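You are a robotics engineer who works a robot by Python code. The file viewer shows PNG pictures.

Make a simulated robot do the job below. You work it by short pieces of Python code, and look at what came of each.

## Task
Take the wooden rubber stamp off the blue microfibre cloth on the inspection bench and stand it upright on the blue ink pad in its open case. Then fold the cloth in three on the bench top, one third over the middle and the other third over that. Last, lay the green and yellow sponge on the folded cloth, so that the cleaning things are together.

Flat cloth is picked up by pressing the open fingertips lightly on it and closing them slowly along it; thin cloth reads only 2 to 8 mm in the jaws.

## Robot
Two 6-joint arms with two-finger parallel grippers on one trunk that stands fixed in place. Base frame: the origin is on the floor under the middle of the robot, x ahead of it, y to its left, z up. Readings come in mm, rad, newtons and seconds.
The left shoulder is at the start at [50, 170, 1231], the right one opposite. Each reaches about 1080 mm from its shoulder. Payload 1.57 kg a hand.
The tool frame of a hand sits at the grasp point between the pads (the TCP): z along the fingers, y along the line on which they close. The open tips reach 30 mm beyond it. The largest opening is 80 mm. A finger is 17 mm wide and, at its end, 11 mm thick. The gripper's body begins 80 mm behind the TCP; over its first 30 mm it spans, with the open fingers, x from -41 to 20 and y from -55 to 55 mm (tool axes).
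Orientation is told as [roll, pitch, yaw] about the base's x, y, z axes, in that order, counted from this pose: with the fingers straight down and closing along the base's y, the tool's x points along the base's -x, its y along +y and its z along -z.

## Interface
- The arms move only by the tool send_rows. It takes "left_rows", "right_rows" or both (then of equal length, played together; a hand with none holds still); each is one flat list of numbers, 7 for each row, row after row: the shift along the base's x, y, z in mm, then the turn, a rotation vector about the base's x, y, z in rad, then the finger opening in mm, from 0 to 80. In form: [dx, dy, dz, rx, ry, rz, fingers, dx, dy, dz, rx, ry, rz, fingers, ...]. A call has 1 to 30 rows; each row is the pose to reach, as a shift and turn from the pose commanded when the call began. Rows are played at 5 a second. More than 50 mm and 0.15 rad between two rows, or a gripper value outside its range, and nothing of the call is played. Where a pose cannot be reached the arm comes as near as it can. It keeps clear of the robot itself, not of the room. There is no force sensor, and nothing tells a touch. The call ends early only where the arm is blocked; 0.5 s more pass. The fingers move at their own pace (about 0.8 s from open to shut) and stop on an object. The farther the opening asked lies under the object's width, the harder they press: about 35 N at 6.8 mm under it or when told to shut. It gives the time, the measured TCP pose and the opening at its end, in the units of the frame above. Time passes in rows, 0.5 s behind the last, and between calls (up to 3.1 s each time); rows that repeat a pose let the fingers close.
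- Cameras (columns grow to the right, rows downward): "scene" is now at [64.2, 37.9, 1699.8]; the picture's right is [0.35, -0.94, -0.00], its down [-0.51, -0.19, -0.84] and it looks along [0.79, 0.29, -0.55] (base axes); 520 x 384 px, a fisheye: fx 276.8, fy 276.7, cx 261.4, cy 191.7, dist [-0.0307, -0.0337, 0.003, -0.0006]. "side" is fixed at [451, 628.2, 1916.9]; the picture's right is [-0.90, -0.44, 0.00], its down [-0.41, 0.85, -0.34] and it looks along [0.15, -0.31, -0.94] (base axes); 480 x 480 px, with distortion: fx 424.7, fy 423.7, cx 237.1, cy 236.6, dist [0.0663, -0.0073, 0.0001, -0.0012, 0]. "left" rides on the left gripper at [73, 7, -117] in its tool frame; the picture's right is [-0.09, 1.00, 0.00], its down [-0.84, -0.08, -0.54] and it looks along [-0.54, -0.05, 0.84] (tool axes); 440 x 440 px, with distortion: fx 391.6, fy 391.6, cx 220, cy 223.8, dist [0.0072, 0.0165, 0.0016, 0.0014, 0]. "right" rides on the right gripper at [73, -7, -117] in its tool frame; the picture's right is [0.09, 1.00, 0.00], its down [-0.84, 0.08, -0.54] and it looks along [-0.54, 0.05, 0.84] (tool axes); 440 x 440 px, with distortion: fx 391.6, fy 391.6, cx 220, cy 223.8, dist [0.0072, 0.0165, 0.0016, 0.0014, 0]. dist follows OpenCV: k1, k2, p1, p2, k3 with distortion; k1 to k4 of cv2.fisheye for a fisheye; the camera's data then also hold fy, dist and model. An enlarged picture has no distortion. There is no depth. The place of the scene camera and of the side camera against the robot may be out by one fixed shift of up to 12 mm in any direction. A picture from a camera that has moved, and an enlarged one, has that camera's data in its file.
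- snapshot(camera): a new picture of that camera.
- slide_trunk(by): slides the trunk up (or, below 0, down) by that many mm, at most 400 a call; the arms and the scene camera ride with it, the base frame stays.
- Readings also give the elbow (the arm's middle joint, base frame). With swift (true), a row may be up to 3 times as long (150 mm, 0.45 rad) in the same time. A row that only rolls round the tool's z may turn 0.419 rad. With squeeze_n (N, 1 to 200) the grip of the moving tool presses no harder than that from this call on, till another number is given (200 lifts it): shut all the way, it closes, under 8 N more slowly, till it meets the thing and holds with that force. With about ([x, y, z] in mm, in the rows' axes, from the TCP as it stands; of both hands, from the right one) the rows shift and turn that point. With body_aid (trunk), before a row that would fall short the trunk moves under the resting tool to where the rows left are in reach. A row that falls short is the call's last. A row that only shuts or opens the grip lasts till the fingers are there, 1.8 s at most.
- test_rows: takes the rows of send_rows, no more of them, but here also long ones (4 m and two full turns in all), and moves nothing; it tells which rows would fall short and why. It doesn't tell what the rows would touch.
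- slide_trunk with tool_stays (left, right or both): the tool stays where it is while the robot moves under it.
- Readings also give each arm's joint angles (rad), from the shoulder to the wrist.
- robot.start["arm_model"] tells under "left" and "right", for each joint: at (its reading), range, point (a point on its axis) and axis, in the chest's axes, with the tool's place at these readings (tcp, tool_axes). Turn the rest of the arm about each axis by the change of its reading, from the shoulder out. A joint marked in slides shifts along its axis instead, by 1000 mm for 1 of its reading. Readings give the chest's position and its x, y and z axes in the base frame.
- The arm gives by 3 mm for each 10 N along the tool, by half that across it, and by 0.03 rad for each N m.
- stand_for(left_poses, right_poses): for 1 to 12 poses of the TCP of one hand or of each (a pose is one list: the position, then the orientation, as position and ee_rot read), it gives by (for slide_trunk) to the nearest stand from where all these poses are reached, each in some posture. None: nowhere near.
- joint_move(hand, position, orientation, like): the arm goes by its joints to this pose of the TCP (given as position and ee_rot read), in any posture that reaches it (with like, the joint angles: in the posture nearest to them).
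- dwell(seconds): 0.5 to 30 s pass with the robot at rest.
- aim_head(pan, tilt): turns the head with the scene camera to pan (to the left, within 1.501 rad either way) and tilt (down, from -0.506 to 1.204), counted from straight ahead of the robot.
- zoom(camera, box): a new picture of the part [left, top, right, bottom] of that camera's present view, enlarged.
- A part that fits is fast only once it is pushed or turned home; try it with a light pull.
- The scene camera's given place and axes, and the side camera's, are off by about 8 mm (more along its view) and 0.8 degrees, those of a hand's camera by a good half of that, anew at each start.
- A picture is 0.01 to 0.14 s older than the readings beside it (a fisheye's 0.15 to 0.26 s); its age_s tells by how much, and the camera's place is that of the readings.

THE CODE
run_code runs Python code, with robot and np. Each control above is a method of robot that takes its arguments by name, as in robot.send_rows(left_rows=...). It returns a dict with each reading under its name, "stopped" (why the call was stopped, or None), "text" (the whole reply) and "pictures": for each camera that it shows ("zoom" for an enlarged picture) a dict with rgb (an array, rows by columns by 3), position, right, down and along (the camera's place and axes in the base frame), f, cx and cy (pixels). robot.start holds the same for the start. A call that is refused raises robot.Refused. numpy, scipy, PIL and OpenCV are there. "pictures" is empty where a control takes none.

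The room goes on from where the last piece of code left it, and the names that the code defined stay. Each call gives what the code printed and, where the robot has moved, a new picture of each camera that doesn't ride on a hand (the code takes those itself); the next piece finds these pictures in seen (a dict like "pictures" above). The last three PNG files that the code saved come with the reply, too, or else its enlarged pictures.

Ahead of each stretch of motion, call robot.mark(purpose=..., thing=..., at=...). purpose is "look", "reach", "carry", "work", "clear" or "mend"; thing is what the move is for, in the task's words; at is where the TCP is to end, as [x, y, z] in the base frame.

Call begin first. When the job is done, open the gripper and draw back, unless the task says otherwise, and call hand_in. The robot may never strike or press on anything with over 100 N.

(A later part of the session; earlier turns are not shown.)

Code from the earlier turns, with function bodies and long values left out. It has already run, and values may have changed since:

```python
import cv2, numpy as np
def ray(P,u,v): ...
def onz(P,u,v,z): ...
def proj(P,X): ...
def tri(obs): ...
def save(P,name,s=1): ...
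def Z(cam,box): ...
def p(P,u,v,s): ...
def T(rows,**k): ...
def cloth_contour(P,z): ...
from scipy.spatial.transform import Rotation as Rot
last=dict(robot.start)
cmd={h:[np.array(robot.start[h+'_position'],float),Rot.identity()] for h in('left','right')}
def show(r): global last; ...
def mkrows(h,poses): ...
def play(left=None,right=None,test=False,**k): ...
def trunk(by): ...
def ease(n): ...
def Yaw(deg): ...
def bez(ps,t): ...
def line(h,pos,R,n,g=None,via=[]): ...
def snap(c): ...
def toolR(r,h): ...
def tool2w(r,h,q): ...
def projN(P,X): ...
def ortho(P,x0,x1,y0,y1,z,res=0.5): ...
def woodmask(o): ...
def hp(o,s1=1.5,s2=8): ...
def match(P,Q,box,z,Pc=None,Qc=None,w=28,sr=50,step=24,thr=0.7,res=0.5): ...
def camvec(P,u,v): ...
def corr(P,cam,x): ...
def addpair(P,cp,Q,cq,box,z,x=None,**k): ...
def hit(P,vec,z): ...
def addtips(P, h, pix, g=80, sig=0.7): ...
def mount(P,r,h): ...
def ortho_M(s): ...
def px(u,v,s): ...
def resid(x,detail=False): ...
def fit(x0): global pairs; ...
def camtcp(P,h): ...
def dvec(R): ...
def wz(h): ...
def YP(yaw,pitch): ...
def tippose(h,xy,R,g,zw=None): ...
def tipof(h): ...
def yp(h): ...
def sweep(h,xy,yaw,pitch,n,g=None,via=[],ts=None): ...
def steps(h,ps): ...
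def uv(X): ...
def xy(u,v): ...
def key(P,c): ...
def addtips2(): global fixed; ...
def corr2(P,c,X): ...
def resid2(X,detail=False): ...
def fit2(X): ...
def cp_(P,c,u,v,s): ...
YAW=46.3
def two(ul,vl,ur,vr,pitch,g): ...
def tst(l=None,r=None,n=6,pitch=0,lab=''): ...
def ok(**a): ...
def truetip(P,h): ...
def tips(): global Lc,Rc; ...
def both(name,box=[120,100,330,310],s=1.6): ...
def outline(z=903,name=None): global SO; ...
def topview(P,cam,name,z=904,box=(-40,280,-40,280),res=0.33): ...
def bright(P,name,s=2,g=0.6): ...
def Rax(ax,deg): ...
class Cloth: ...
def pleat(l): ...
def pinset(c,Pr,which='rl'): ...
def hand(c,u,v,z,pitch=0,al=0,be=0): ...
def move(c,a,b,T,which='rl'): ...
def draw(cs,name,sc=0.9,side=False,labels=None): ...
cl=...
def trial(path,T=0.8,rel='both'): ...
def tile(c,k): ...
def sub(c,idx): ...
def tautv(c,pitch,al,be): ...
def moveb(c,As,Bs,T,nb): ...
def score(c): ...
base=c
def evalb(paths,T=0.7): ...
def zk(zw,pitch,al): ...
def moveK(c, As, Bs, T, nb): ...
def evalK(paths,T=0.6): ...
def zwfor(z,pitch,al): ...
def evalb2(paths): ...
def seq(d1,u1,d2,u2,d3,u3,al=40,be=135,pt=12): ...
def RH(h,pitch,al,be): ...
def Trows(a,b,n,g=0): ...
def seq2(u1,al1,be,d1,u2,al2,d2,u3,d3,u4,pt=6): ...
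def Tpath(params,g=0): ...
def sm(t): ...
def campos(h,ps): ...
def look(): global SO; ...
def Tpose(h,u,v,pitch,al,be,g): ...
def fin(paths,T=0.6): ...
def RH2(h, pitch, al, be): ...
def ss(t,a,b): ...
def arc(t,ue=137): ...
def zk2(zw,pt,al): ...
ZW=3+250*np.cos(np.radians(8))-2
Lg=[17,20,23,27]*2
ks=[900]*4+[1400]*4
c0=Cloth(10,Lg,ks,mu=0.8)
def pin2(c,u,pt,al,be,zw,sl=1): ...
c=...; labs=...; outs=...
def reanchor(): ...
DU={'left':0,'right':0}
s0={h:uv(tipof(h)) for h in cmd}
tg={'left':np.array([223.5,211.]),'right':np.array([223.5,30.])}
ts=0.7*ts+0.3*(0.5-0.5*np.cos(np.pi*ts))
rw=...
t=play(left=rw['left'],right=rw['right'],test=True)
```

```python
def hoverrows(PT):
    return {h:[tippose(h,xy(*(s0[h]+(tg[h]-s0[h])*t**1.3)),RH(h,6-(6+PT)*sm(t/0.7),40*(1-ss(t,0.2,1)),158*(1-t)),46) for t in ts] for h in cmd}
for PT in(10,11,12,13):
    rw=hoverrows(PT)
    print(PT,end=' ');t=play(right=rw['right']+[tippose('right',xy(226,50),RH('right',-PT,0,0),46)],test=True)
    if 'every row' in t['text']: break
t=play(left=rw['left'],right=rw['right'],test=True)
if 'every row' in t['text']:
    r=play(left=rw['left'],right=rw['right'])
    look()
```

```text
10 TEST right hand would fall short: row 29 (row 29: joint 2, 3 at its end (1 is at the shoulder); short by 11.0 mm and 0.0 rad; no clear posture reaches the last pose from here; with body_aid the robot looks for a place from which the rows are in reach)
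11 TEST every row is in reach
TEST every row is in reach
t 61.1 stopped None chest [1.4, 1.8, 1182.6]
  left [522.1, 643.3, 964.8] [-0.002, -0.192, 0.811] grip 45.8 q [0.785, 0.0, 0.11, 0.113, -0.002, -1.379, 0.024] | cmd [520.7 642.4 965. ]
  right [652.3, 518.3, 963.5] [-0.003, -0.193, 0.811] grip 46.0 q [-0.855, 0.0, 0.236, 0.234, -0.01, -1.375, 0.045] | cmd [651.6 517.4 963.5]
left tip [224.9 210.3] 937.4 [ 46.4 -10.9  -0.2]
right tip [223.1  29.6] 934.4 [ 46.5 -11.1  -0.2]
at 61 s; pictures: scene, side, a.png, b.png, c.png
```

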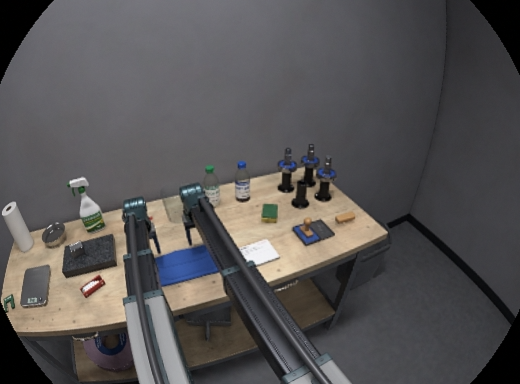

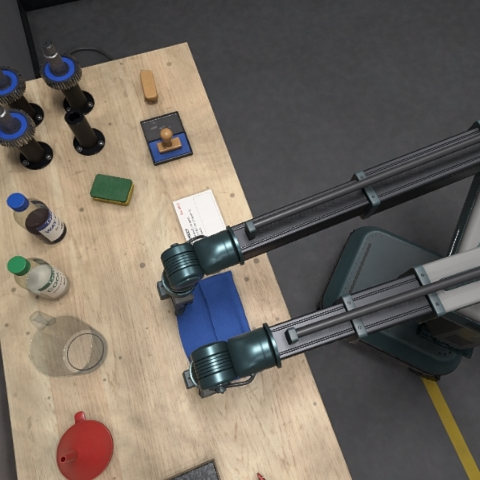

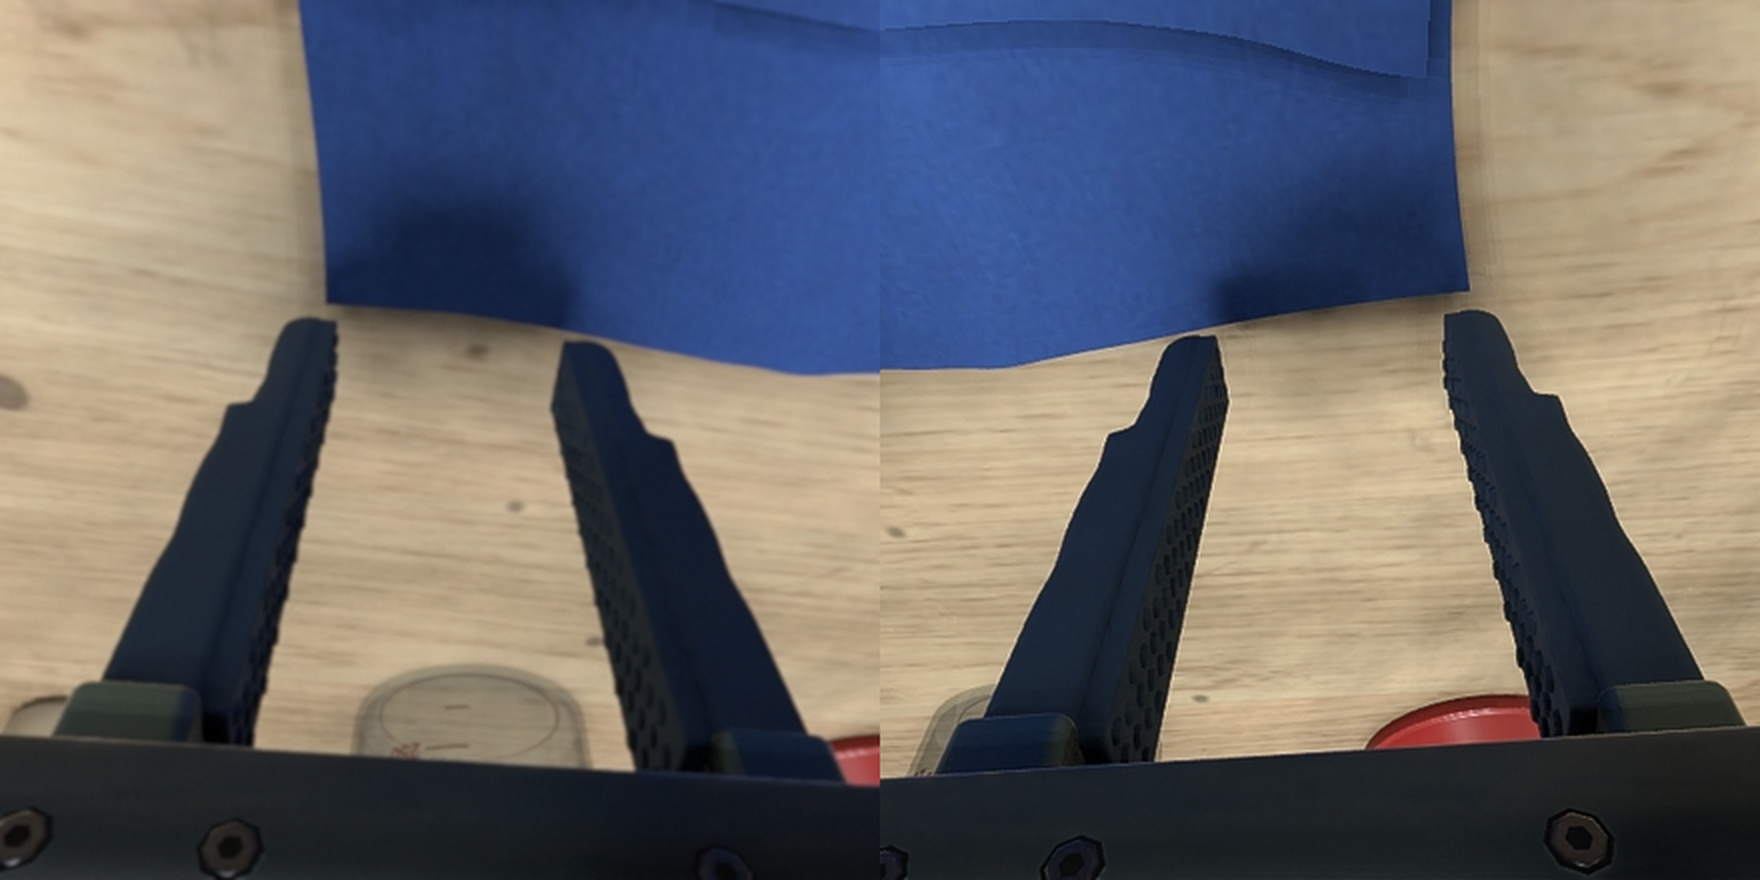

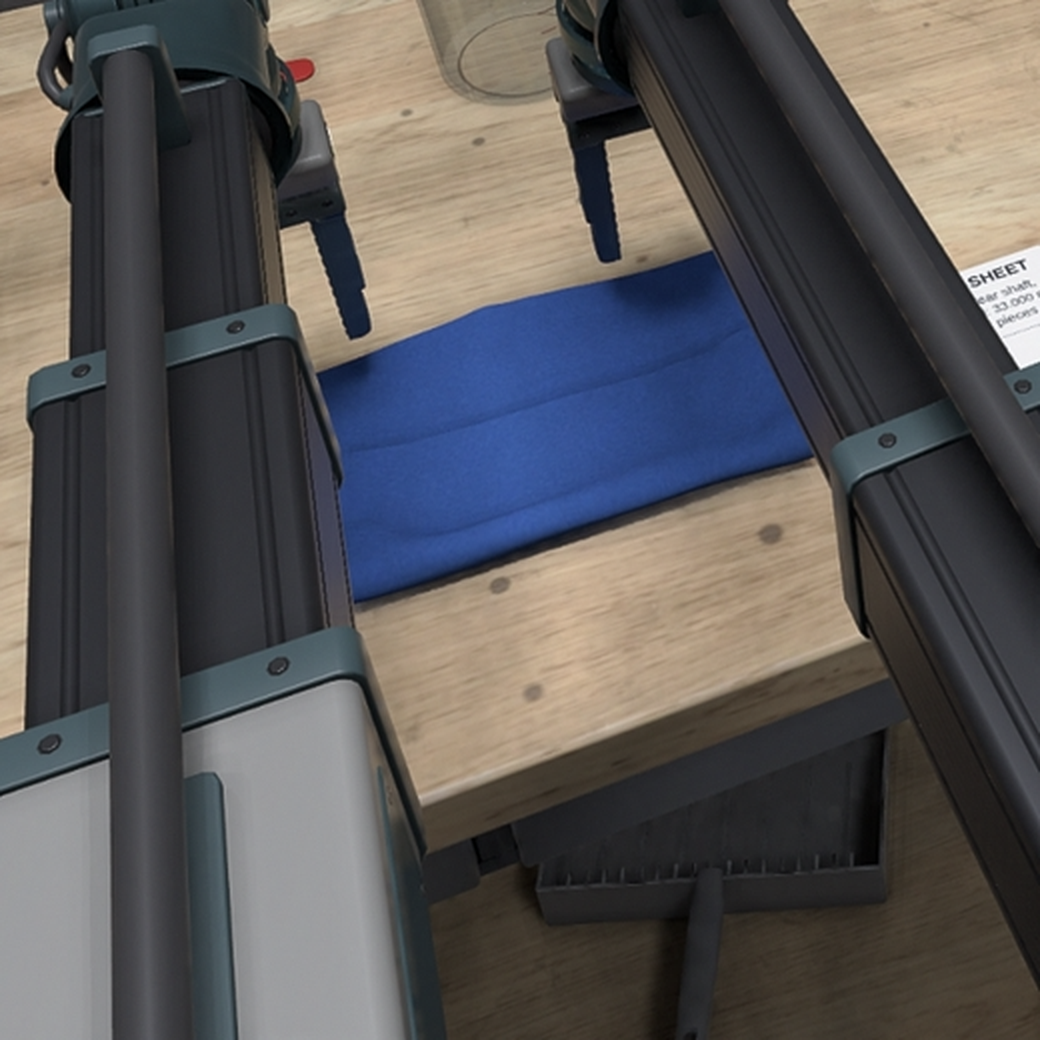

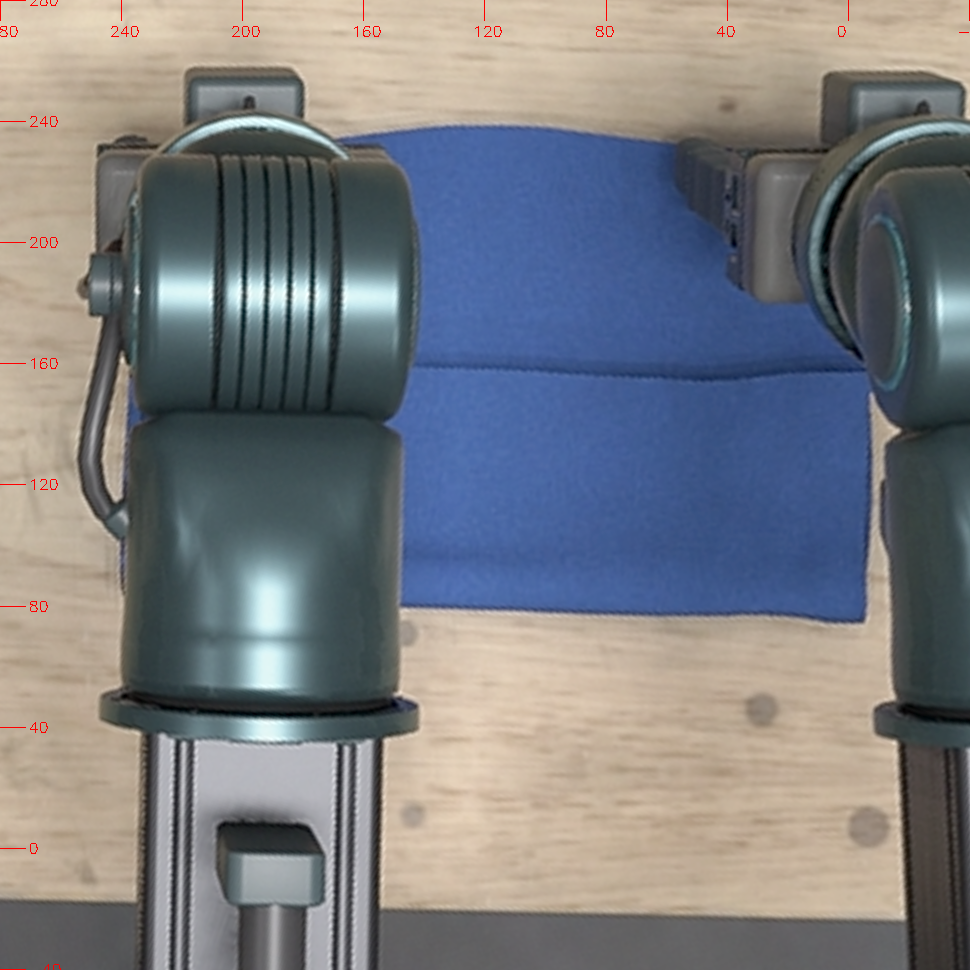

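```python
print('FL',uv(onz(*cp_(Lc,'left',1469-880,291,2),903)),'FR',uv(onz(*cp_(Rc,'right',327,302,2),903)))
r=trunk(-33)
print(r['chest axes'])
tips()
both('a.png',[140,110,310,280],2)
```

```text
FL [233.3 244.5] FR [231.2   0.2]
t 62.0 stopped None chest [0.3, 0.8, 1148.8]
  left [521.7, 641.6, 933.3] [-0.006, -0.194, 0.811] grip 45.7 q [0.787, 0.0, 0.112, 0.113, 0.0, -1.377, 0.023] | cmd [520.7 642.4 932. ]
  right [649.3, 516.2, 933.3] [-0.001, -0.197, 0.808] grip 46.0 q [-0.853, 0.0, 0.236, 0.234, -0.01, -1.374, 0.047] | cmd [651.6 517.4 930.5]
[[1.0, 0.0, 0.0], [0.0, 1.0, -0.0002], [0.0, 0.0002, 1.0]]
left tip [224. 210.] 906.2 [ 46.5 -11.   -0.4]
right tip [222.   29.7] 904.3 [ 46.4 -11.3  -0.2]
at 62 s; pictures: scene, side, a.png
```

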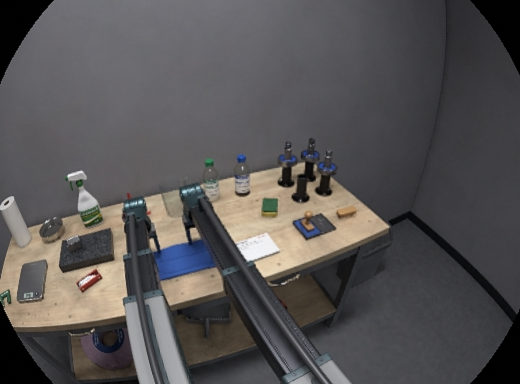

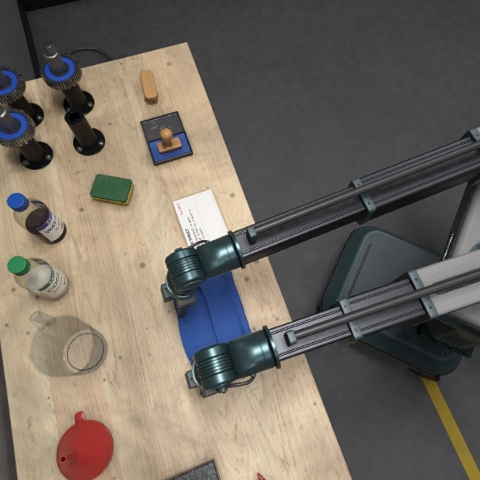

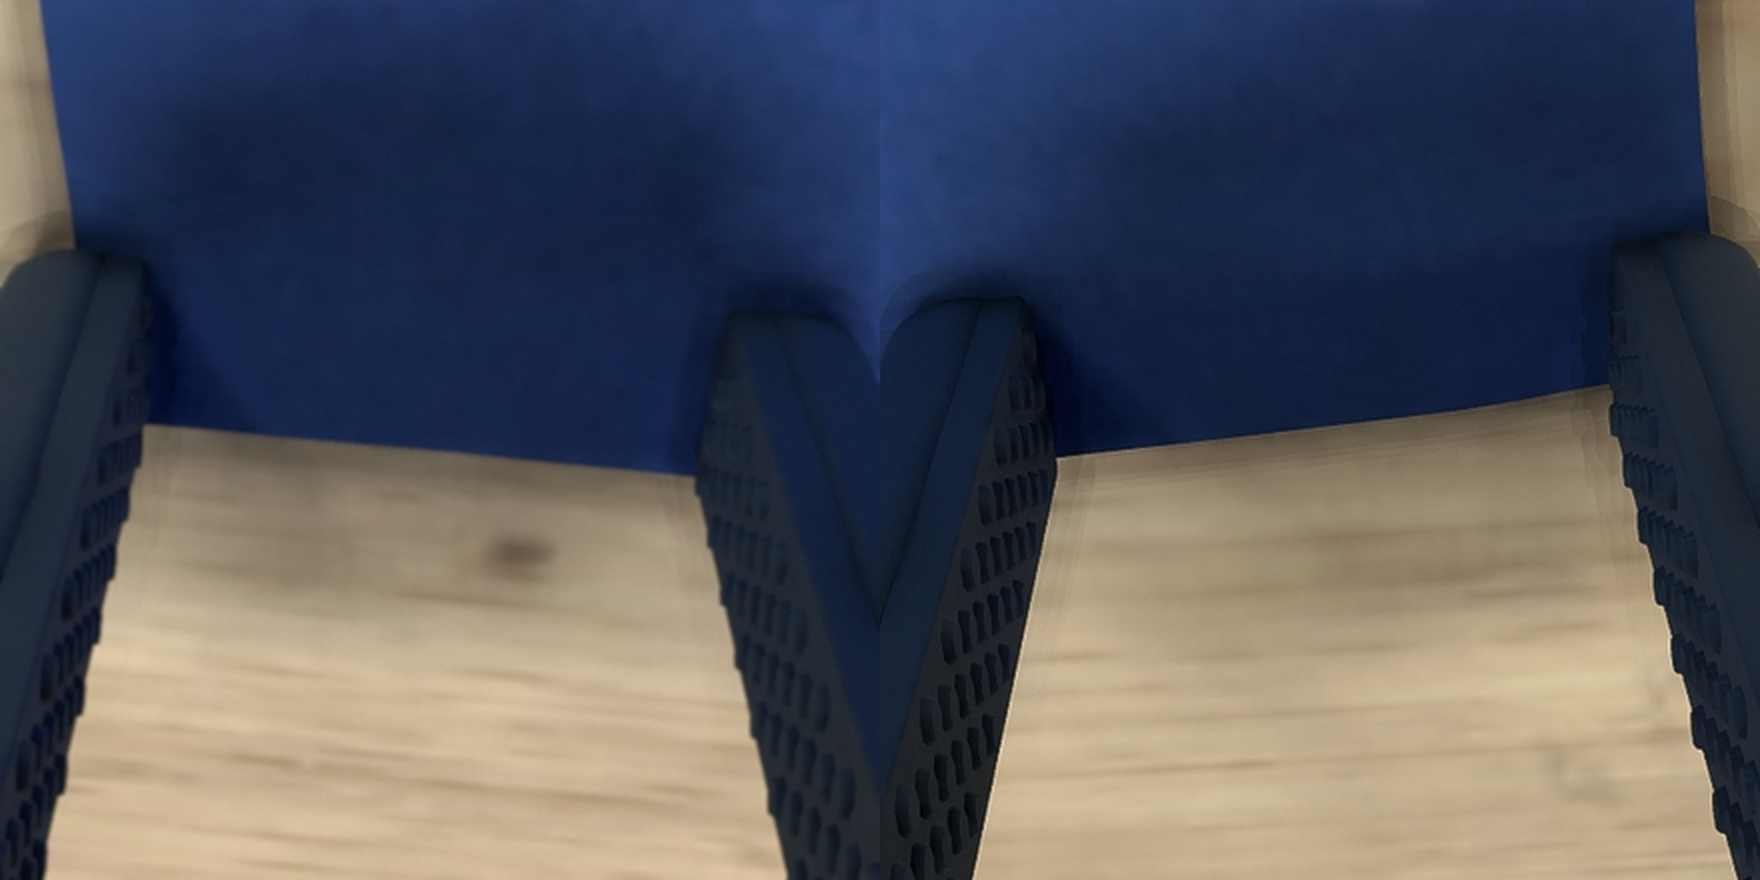

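```python
gs=[42,38,34,30,26,22,18,14,10,6,0,0,0]
Rv=YP(YAW,-11)
rl=[tippose('left',xy(223.5,211-min(19,(46-g)/2*0.95)),Rv,g) for g in gs]
rr=[tippose('right',xy(223.5,30+min(19,(46-g)/2*0.95)),Rv,g) for g in gs]
t=play(left=rl,right=rr,test=True)
robot.mark(purpose='work',thing='blue microfibre cloth',at=[float(q) for q in rl[-1][0]])
r=play(left=rl,right=rr)
look()
```

```text
TEST every row is in reach
t 69.5 stopped None chest [-0.9, -0.2, 1148.2]
  left [533.4, 631.2, 932.8] [0.004, -0.2, 0.813] grip 6.3 q [0.756, 0.0, 0.112, 0.113, -0.017, -1.374, 0.058] | cmd [534.4 629.3 932. ]
  right [636.4, 529.0, 933.9] [-0.004, -0.201, 0.811] grip 8.4 q [-0.874, 0.0, 0.236, 0.234, -0.017, -1.37, 0.068] | cmd [637.8 530.5 930.5]
left tip [223.1 192.7] 904.4 [ 46.5 -11.4   0.3]
right tip [221.6  47.2] 903.8 [ 46.4 -11.6  -0.2]
at 70 s; pictures: scene, side, a.png, b.png, c.png
```

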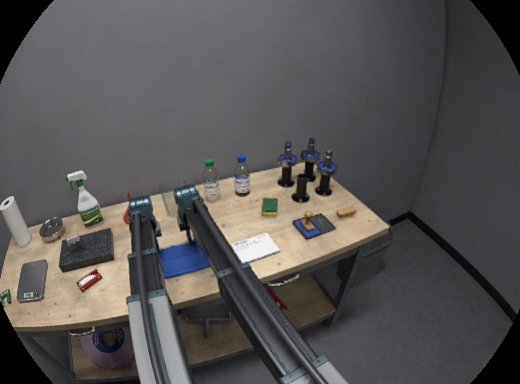

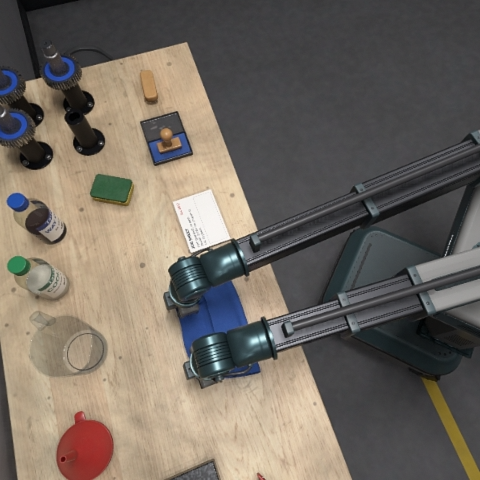

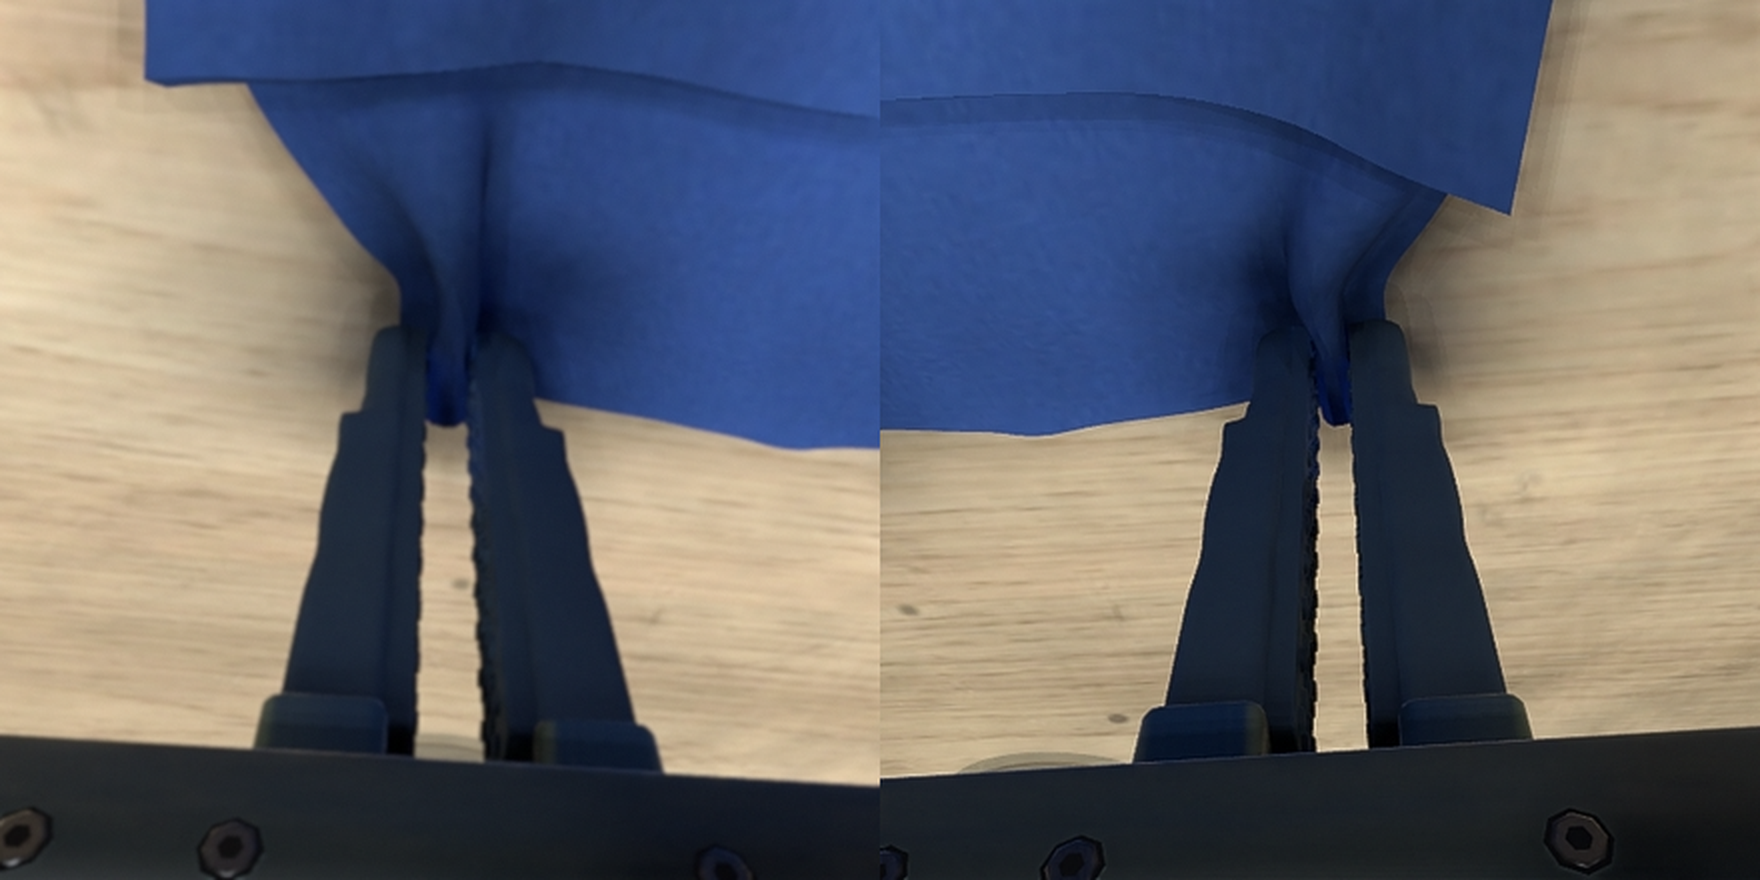

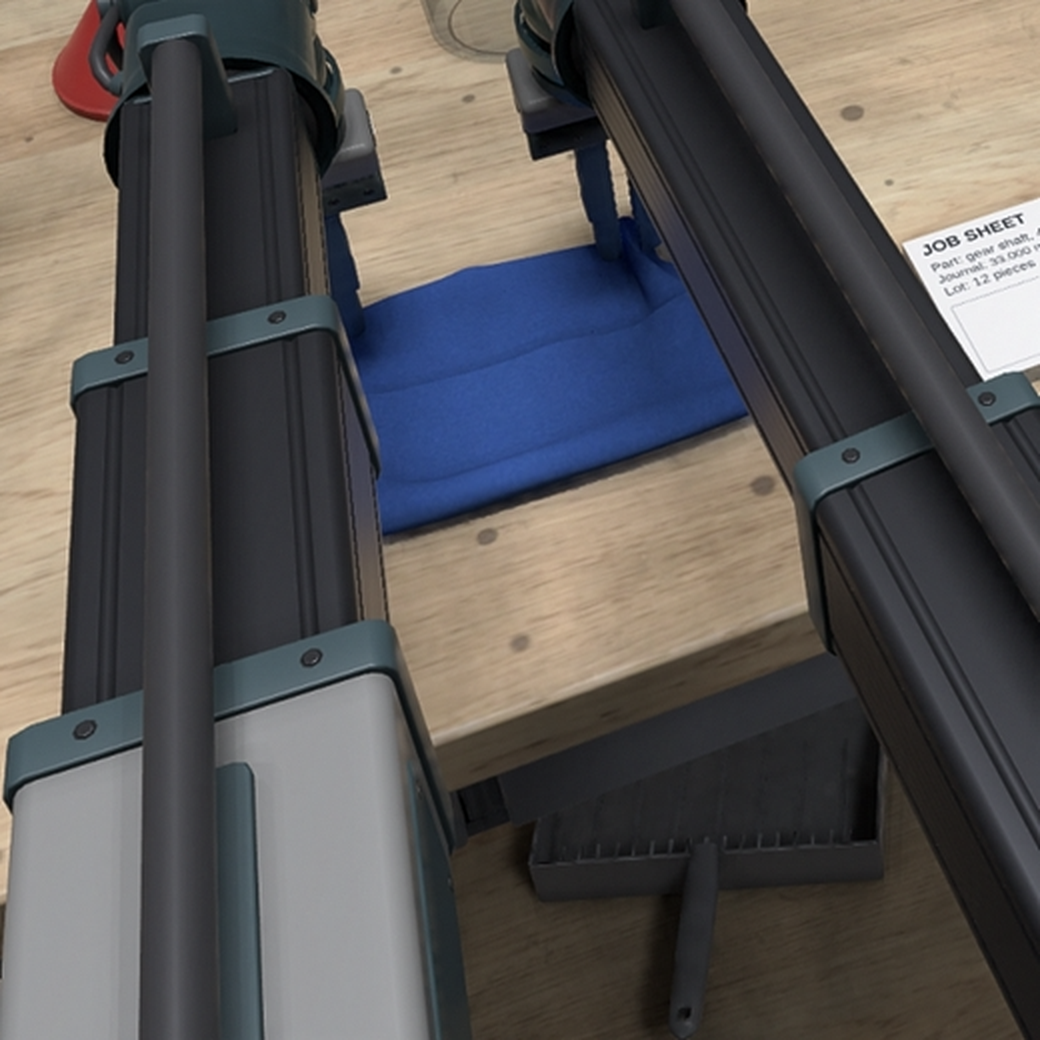

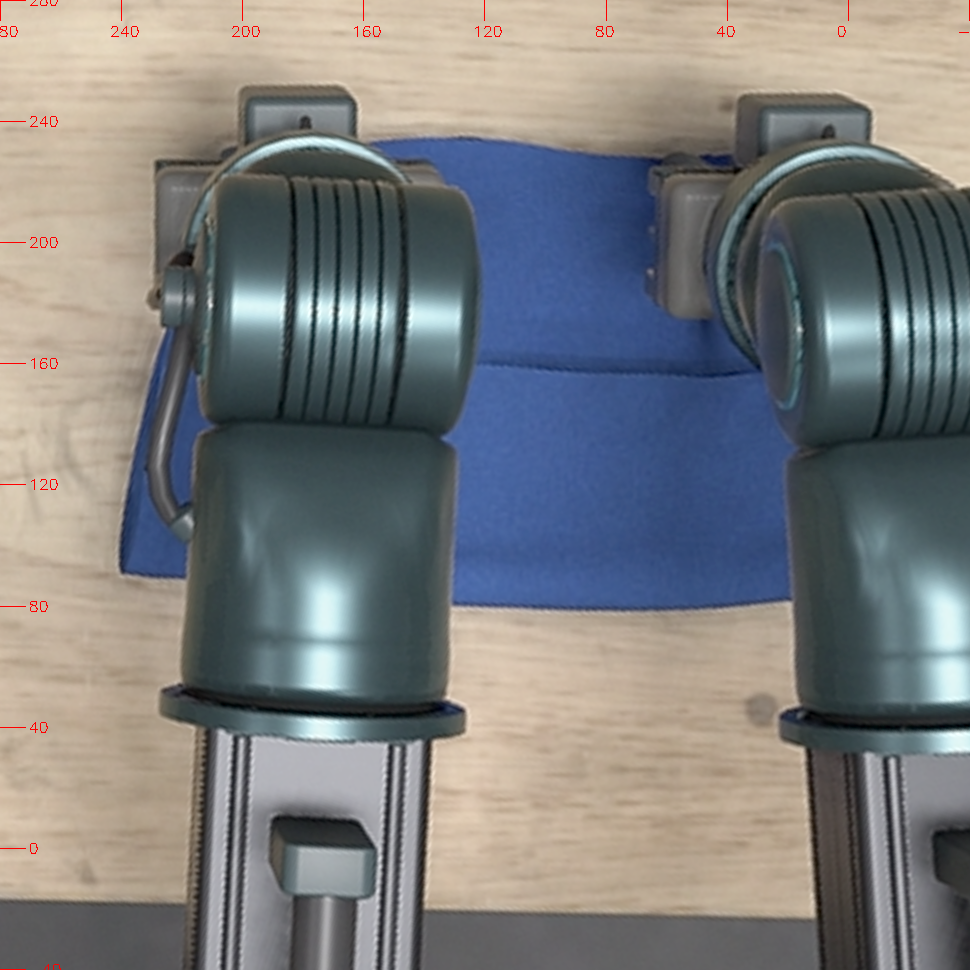

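```python
def arc(t,ue=124):
    pt=11+21*sm(t/0.33)-15*ss(t,0.4,1);al=40*np.clip((t-0.17)/0.68,0,1);be=158*np.clip((t-0.22)/0.78,0,1)
    u=223.5+(ue-223.5)*np.clip((t-0.07)/0.93,0,1)
    return u,pt,al,be
def T2(params,g=0):
    out={'left':[],'right':[]}
    for (u,pt,al,be,sl) in params:
        v=tautv(base,pt-11,al,be)+3+sl
        for h in out: out[h].append(tippose(h,xy(u+DU[h],v+0.5 if h=='right' else 241.5-v),RH2(h,pt,al,be),g))
    return out
ta=[0.015,0.045,0.085,0.13,0.175,0.21]
rw=T2([arc(t)+(1,) for t in ta])
tb=0.21+0.79*ease(26)
rw2=T2([arc(t)+(1+1.5*np.sin(np.pi*(t-.21)/.79),) for t in tb])
print(steps('left',rw['left']+rw2['left']),steps('right',rw['right']+rw2['right']))
print([(round(uv(a[0]+30*dvec(a[1]))[0]),round(uv(a[0]+30*dvec(a[1]))[1]),round((a[0]+30*dvec(a[1]))[2])) for a in rw['right']+rw2['right']])
t=play(left=(rw['left']+rw2['left'])[2:],right=(rw['right']+rw2['right'])[2:],test=True)
robot.mark(purpose='work',thing='blue microfibre cloth',at=[float(q) for q in rw2['left'][-1][0]])
if 'every row' in t['text']:
    r=play(left=rw['left'],right=rw['right'])
    look()
```

```text
(np.float64(8.744780536447067), 0.1366358245143383) (np.float64(8.744780536447067), 0.13663582451433845)
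[(223, 50, 903), (223, 50, 907), (222, 49, 912), (217, 50, 919), (212, 49, 924), (209, 49, 929), (207, 50, 930), (205, 51, 932), (202, 52, 934), (200, 54, 936), (197, 56, 937), (193, 58, 938), (190, 59, 940), (186, 61, 941), (183, 63, 943), (179, 64, 944), (175, 66, 945), (170, 66, 946), (166, 67, 947), (162, 67, 949), (158, 67, 951), (154, 66, 953), (150, 65, 956), (146, 64, 959), (142, 62, 963), (139, 61, 966), (136, 60, 965), (133, 59, 964), (130, 58, 964), (128, 57, 964), (126, 56, 963), (124, 55, 963)]
TEST left hand would fall short: row 29, 30 (row 29: joint 6 at its end (1 is at the shoulder); short by 2.0 mm and 0.052 rad; another posture of the arm reaches the last pose; with body_aid the robot looks for a place from which the rows are in reach)
at 70 s; pictures: scene, side
```

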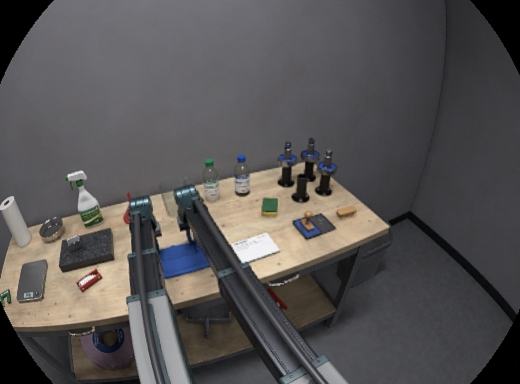

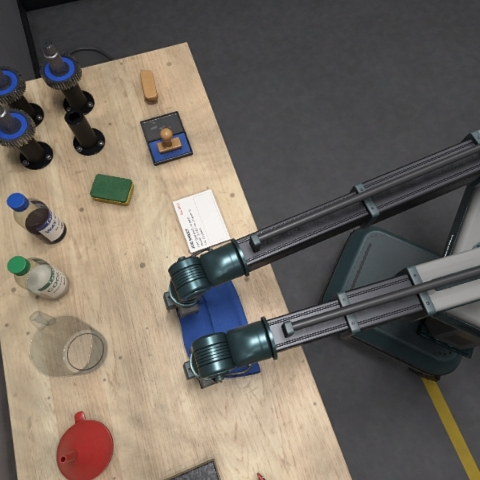

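```python
def arc(t,ue=124):
    pt=11+21*sm(t/0.33)-15*ss(t,0.4,1);al=40*np.clip((t-0.17)/0.68,0,1);be=BE*np.clip((t-0.22)/0.78,0,1)
    u=223.5+(ue-223.5)*np.clip((t-0.07)/0.93,0,1)
    return u,pt,al,be
for BE in(150,147,144,141):
    rw=T2([arc(t)+(1,) for t in ta]);tb=0.21+0.79*ease(24)
    rw2=T2([arc(t)+(1+1.5*np.sin(np.pi*(t-.21)/.79),) for t in tb])
    rw3=T2([(90,17,40,BE,0),(90,17,40,BE,-55)])
    print(BE,steps('left',rw['left']+rw2['left']),end=' ')
    t=play(left=(rw['left']+rw2['left']+rw3['left'])[2:],right=(rw['right']+rw2['right']+rw3['right'])[2:],test=True)
    if 'every row' in t['text']: break
robot.mark(purpose='work',thing='blue microfibre cloth',at=[float(q) for q in rw2['left'][-1][0]])
if 'every row' in t['text']:
    r=play(left=rw['left'],right=rw['right'])
    look()
```

```text
150 (np.float64(8.744780536447067), 0.14087394464722386) TEST left hand would fall short: row 30 (row 30: joint 6 at its end (1 is at the shoulder); short by 39.0 mm and 0.017 rad; another posture of the arm reaches the last pose; with body_aid the robot looks for a place from which the rows are in reach)
147 (np.float64(8.744780536447067), 0.1382298802924011) TEST every row is in reach
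t 71.8 stopped None chest [1.0, 0.9, 1147.9]
  left [516.5, 612.9, 955.2] [-0.04, -0.507, 0.807] grip 5.9 q [0.764, 0.0, 0.066, 0.068, 0.021, -1.061, 0.026] | cmd [516.5 613.4 956.2]
  right [621.6, 512.8, 956.2] [0.035, -0.514, 0.812] grip 8.3 q [-0.871, 0.0, 0.19, 0.188, 0.009, -1.056, 0.045] | cmd [622.1 512.5 954.7]
left tip [207.9 192.2] 929.7 [ 46.3 -29.1  -2.4]
right tip [207.7  47.9] 929.1 [ 46.6 -29.4   2. ]
at 72 s; pictures: scene, side, a.png, b.png, c.png
```

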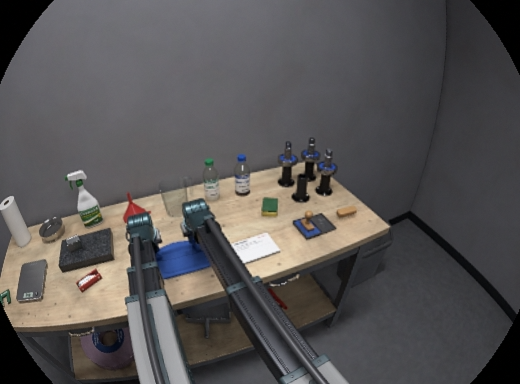

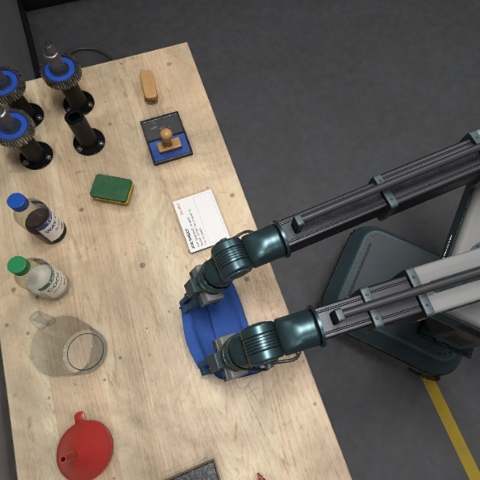

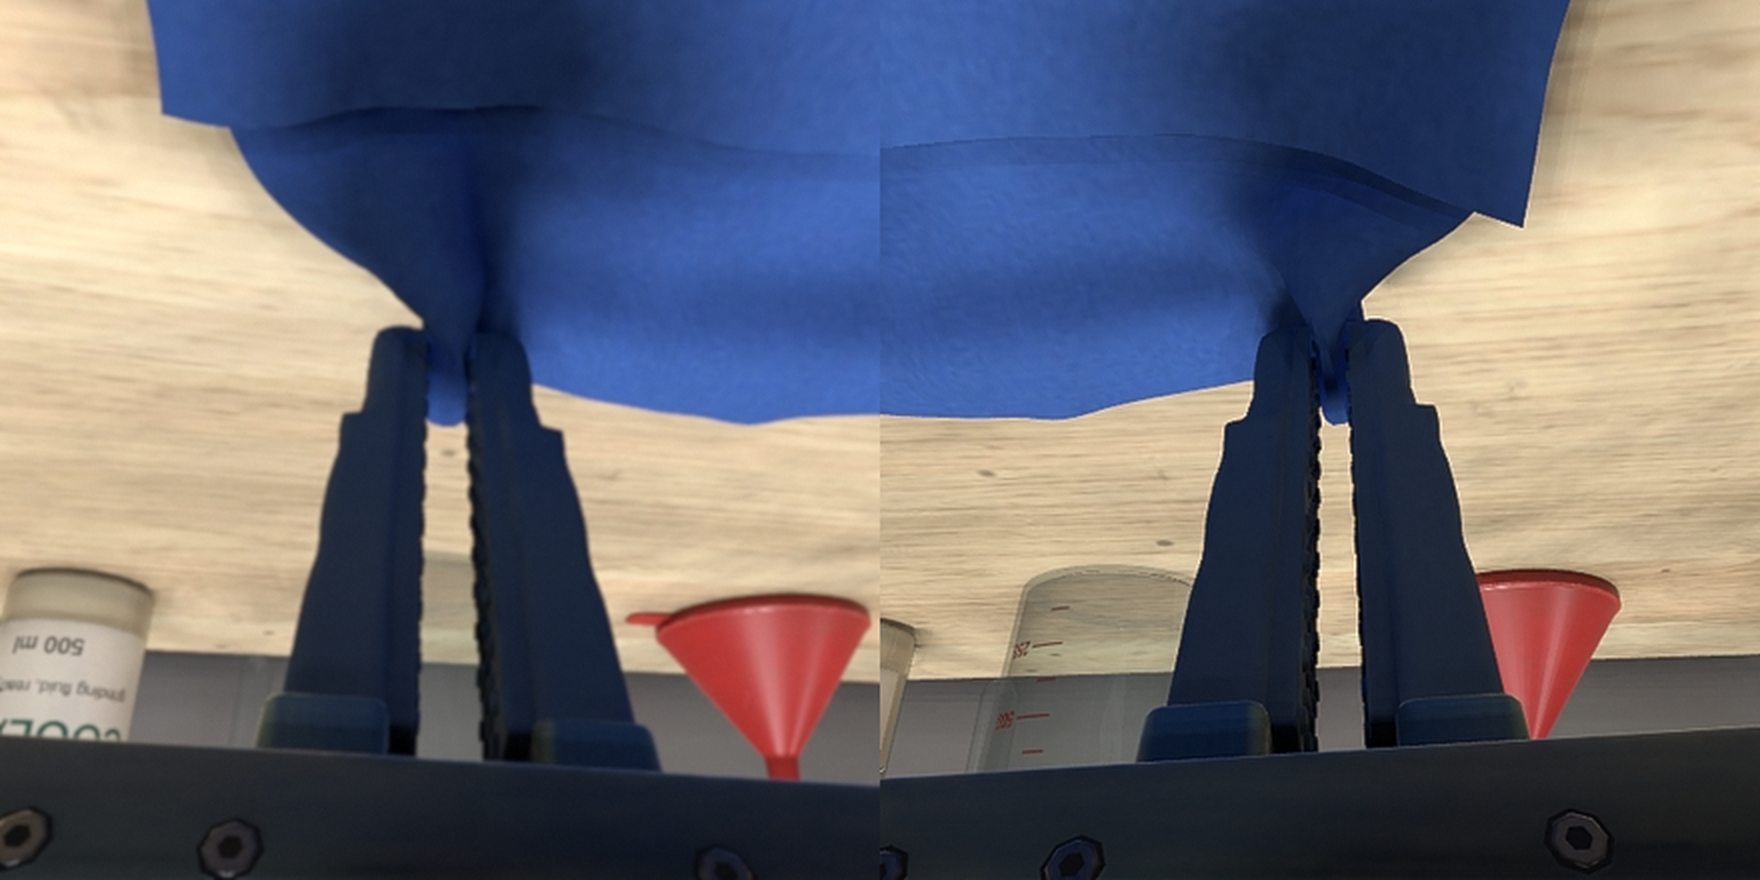

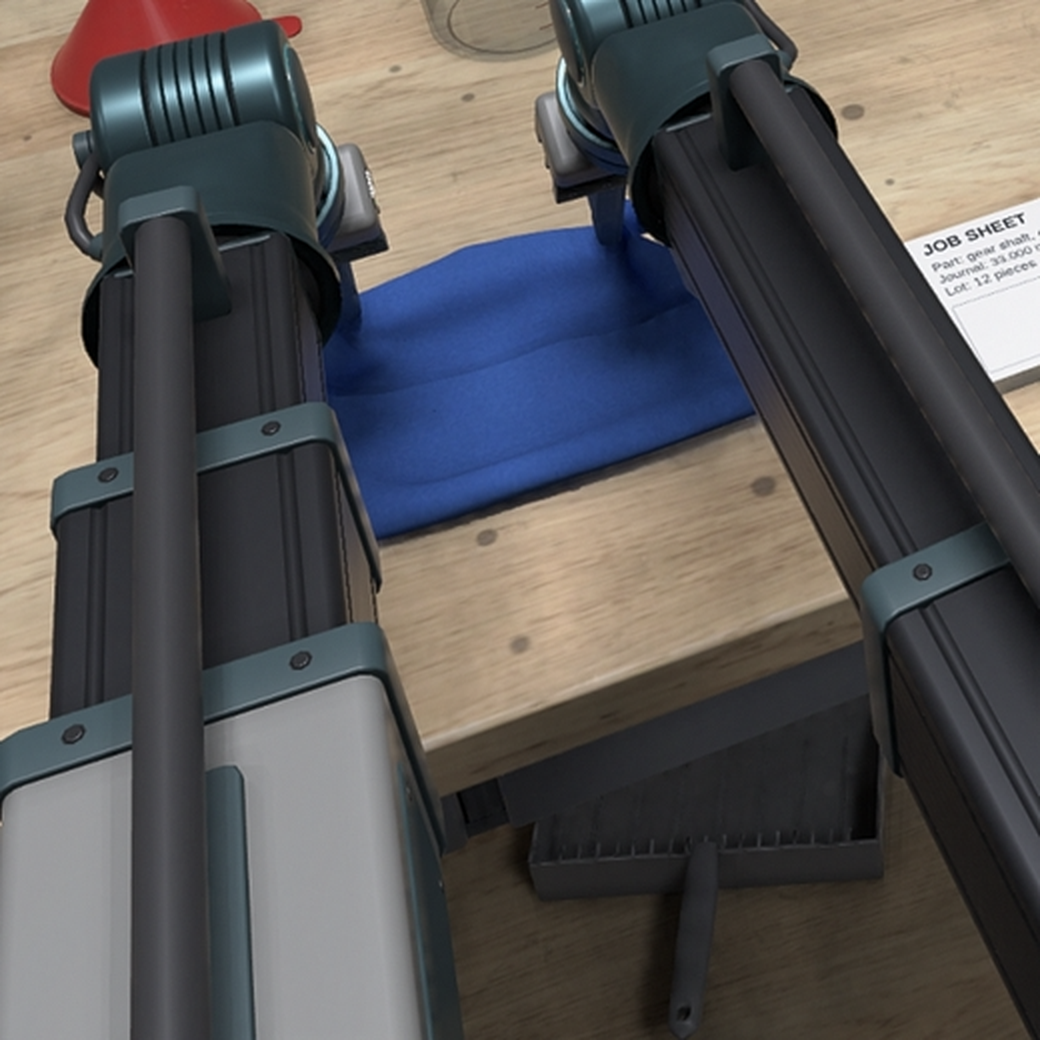

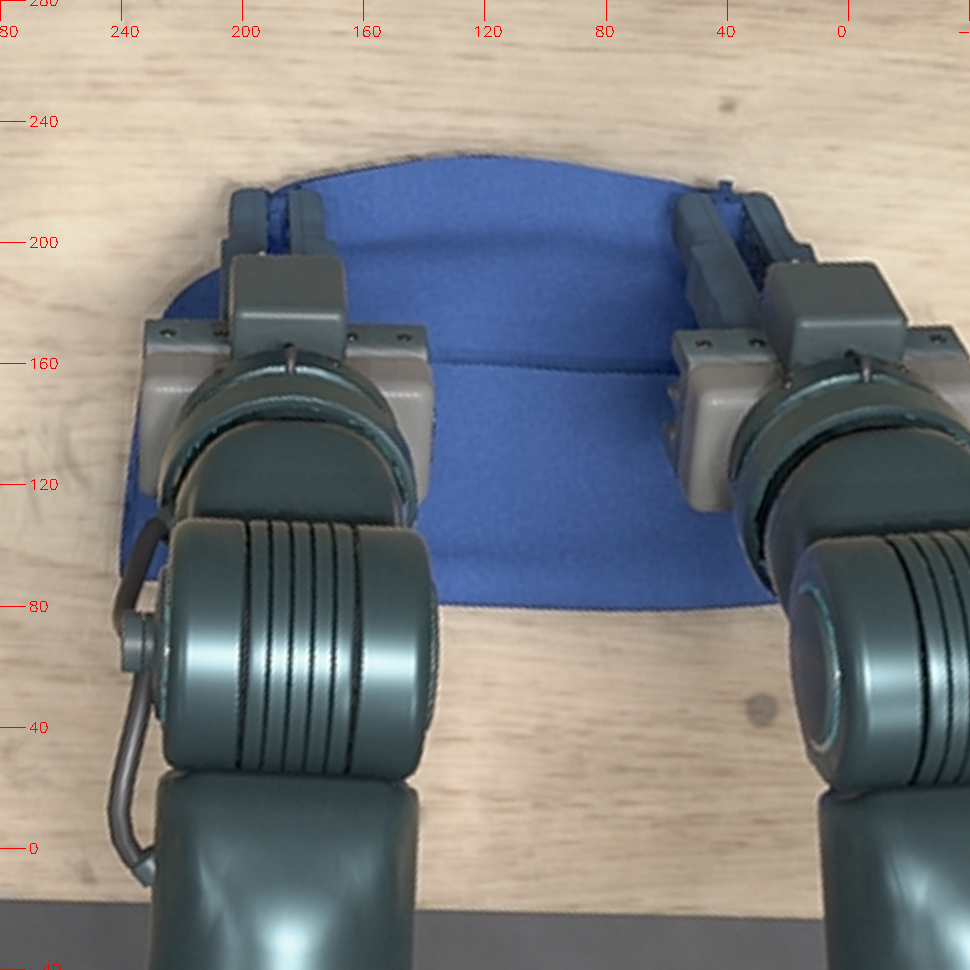

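```python
print('lowest camera z',min(campos(h,q)[2] for h in rw2 for q in rw2[h]))
r=play(left=rw2['left'],right=rw2['right'])
look()
```

```text
lowest camera z 1020.489607318363
t 77.1 stopped None chest [1.0, 0.9, 1148.1]
  left [458.2, 563.9, 985.6] [0.743, -0.092, -1.901] grip 5.8 q [1.033, 0.0, 0.063, 0.066, 0.745, -1.496, -2.929] | cmd [456.4 564.9 986.8]
  right [577.2, 450.4, 985.4] [-0.741, -0.093, -2.765] grip 5.4 q [-0.686, 0.0, 0.185, 0.183, 0.737, -1.428, -2.852] | cmd [576.3 450.3 985.3]
left tip [124.6 183.3] 964.4 [-108.9   -5.2   42.5]
right tip [124.   56.6] 963.4 [-158.5   -5.3  -42.5]
at 77 s; pictures: scene, side, a.png, b.png, c.png
```

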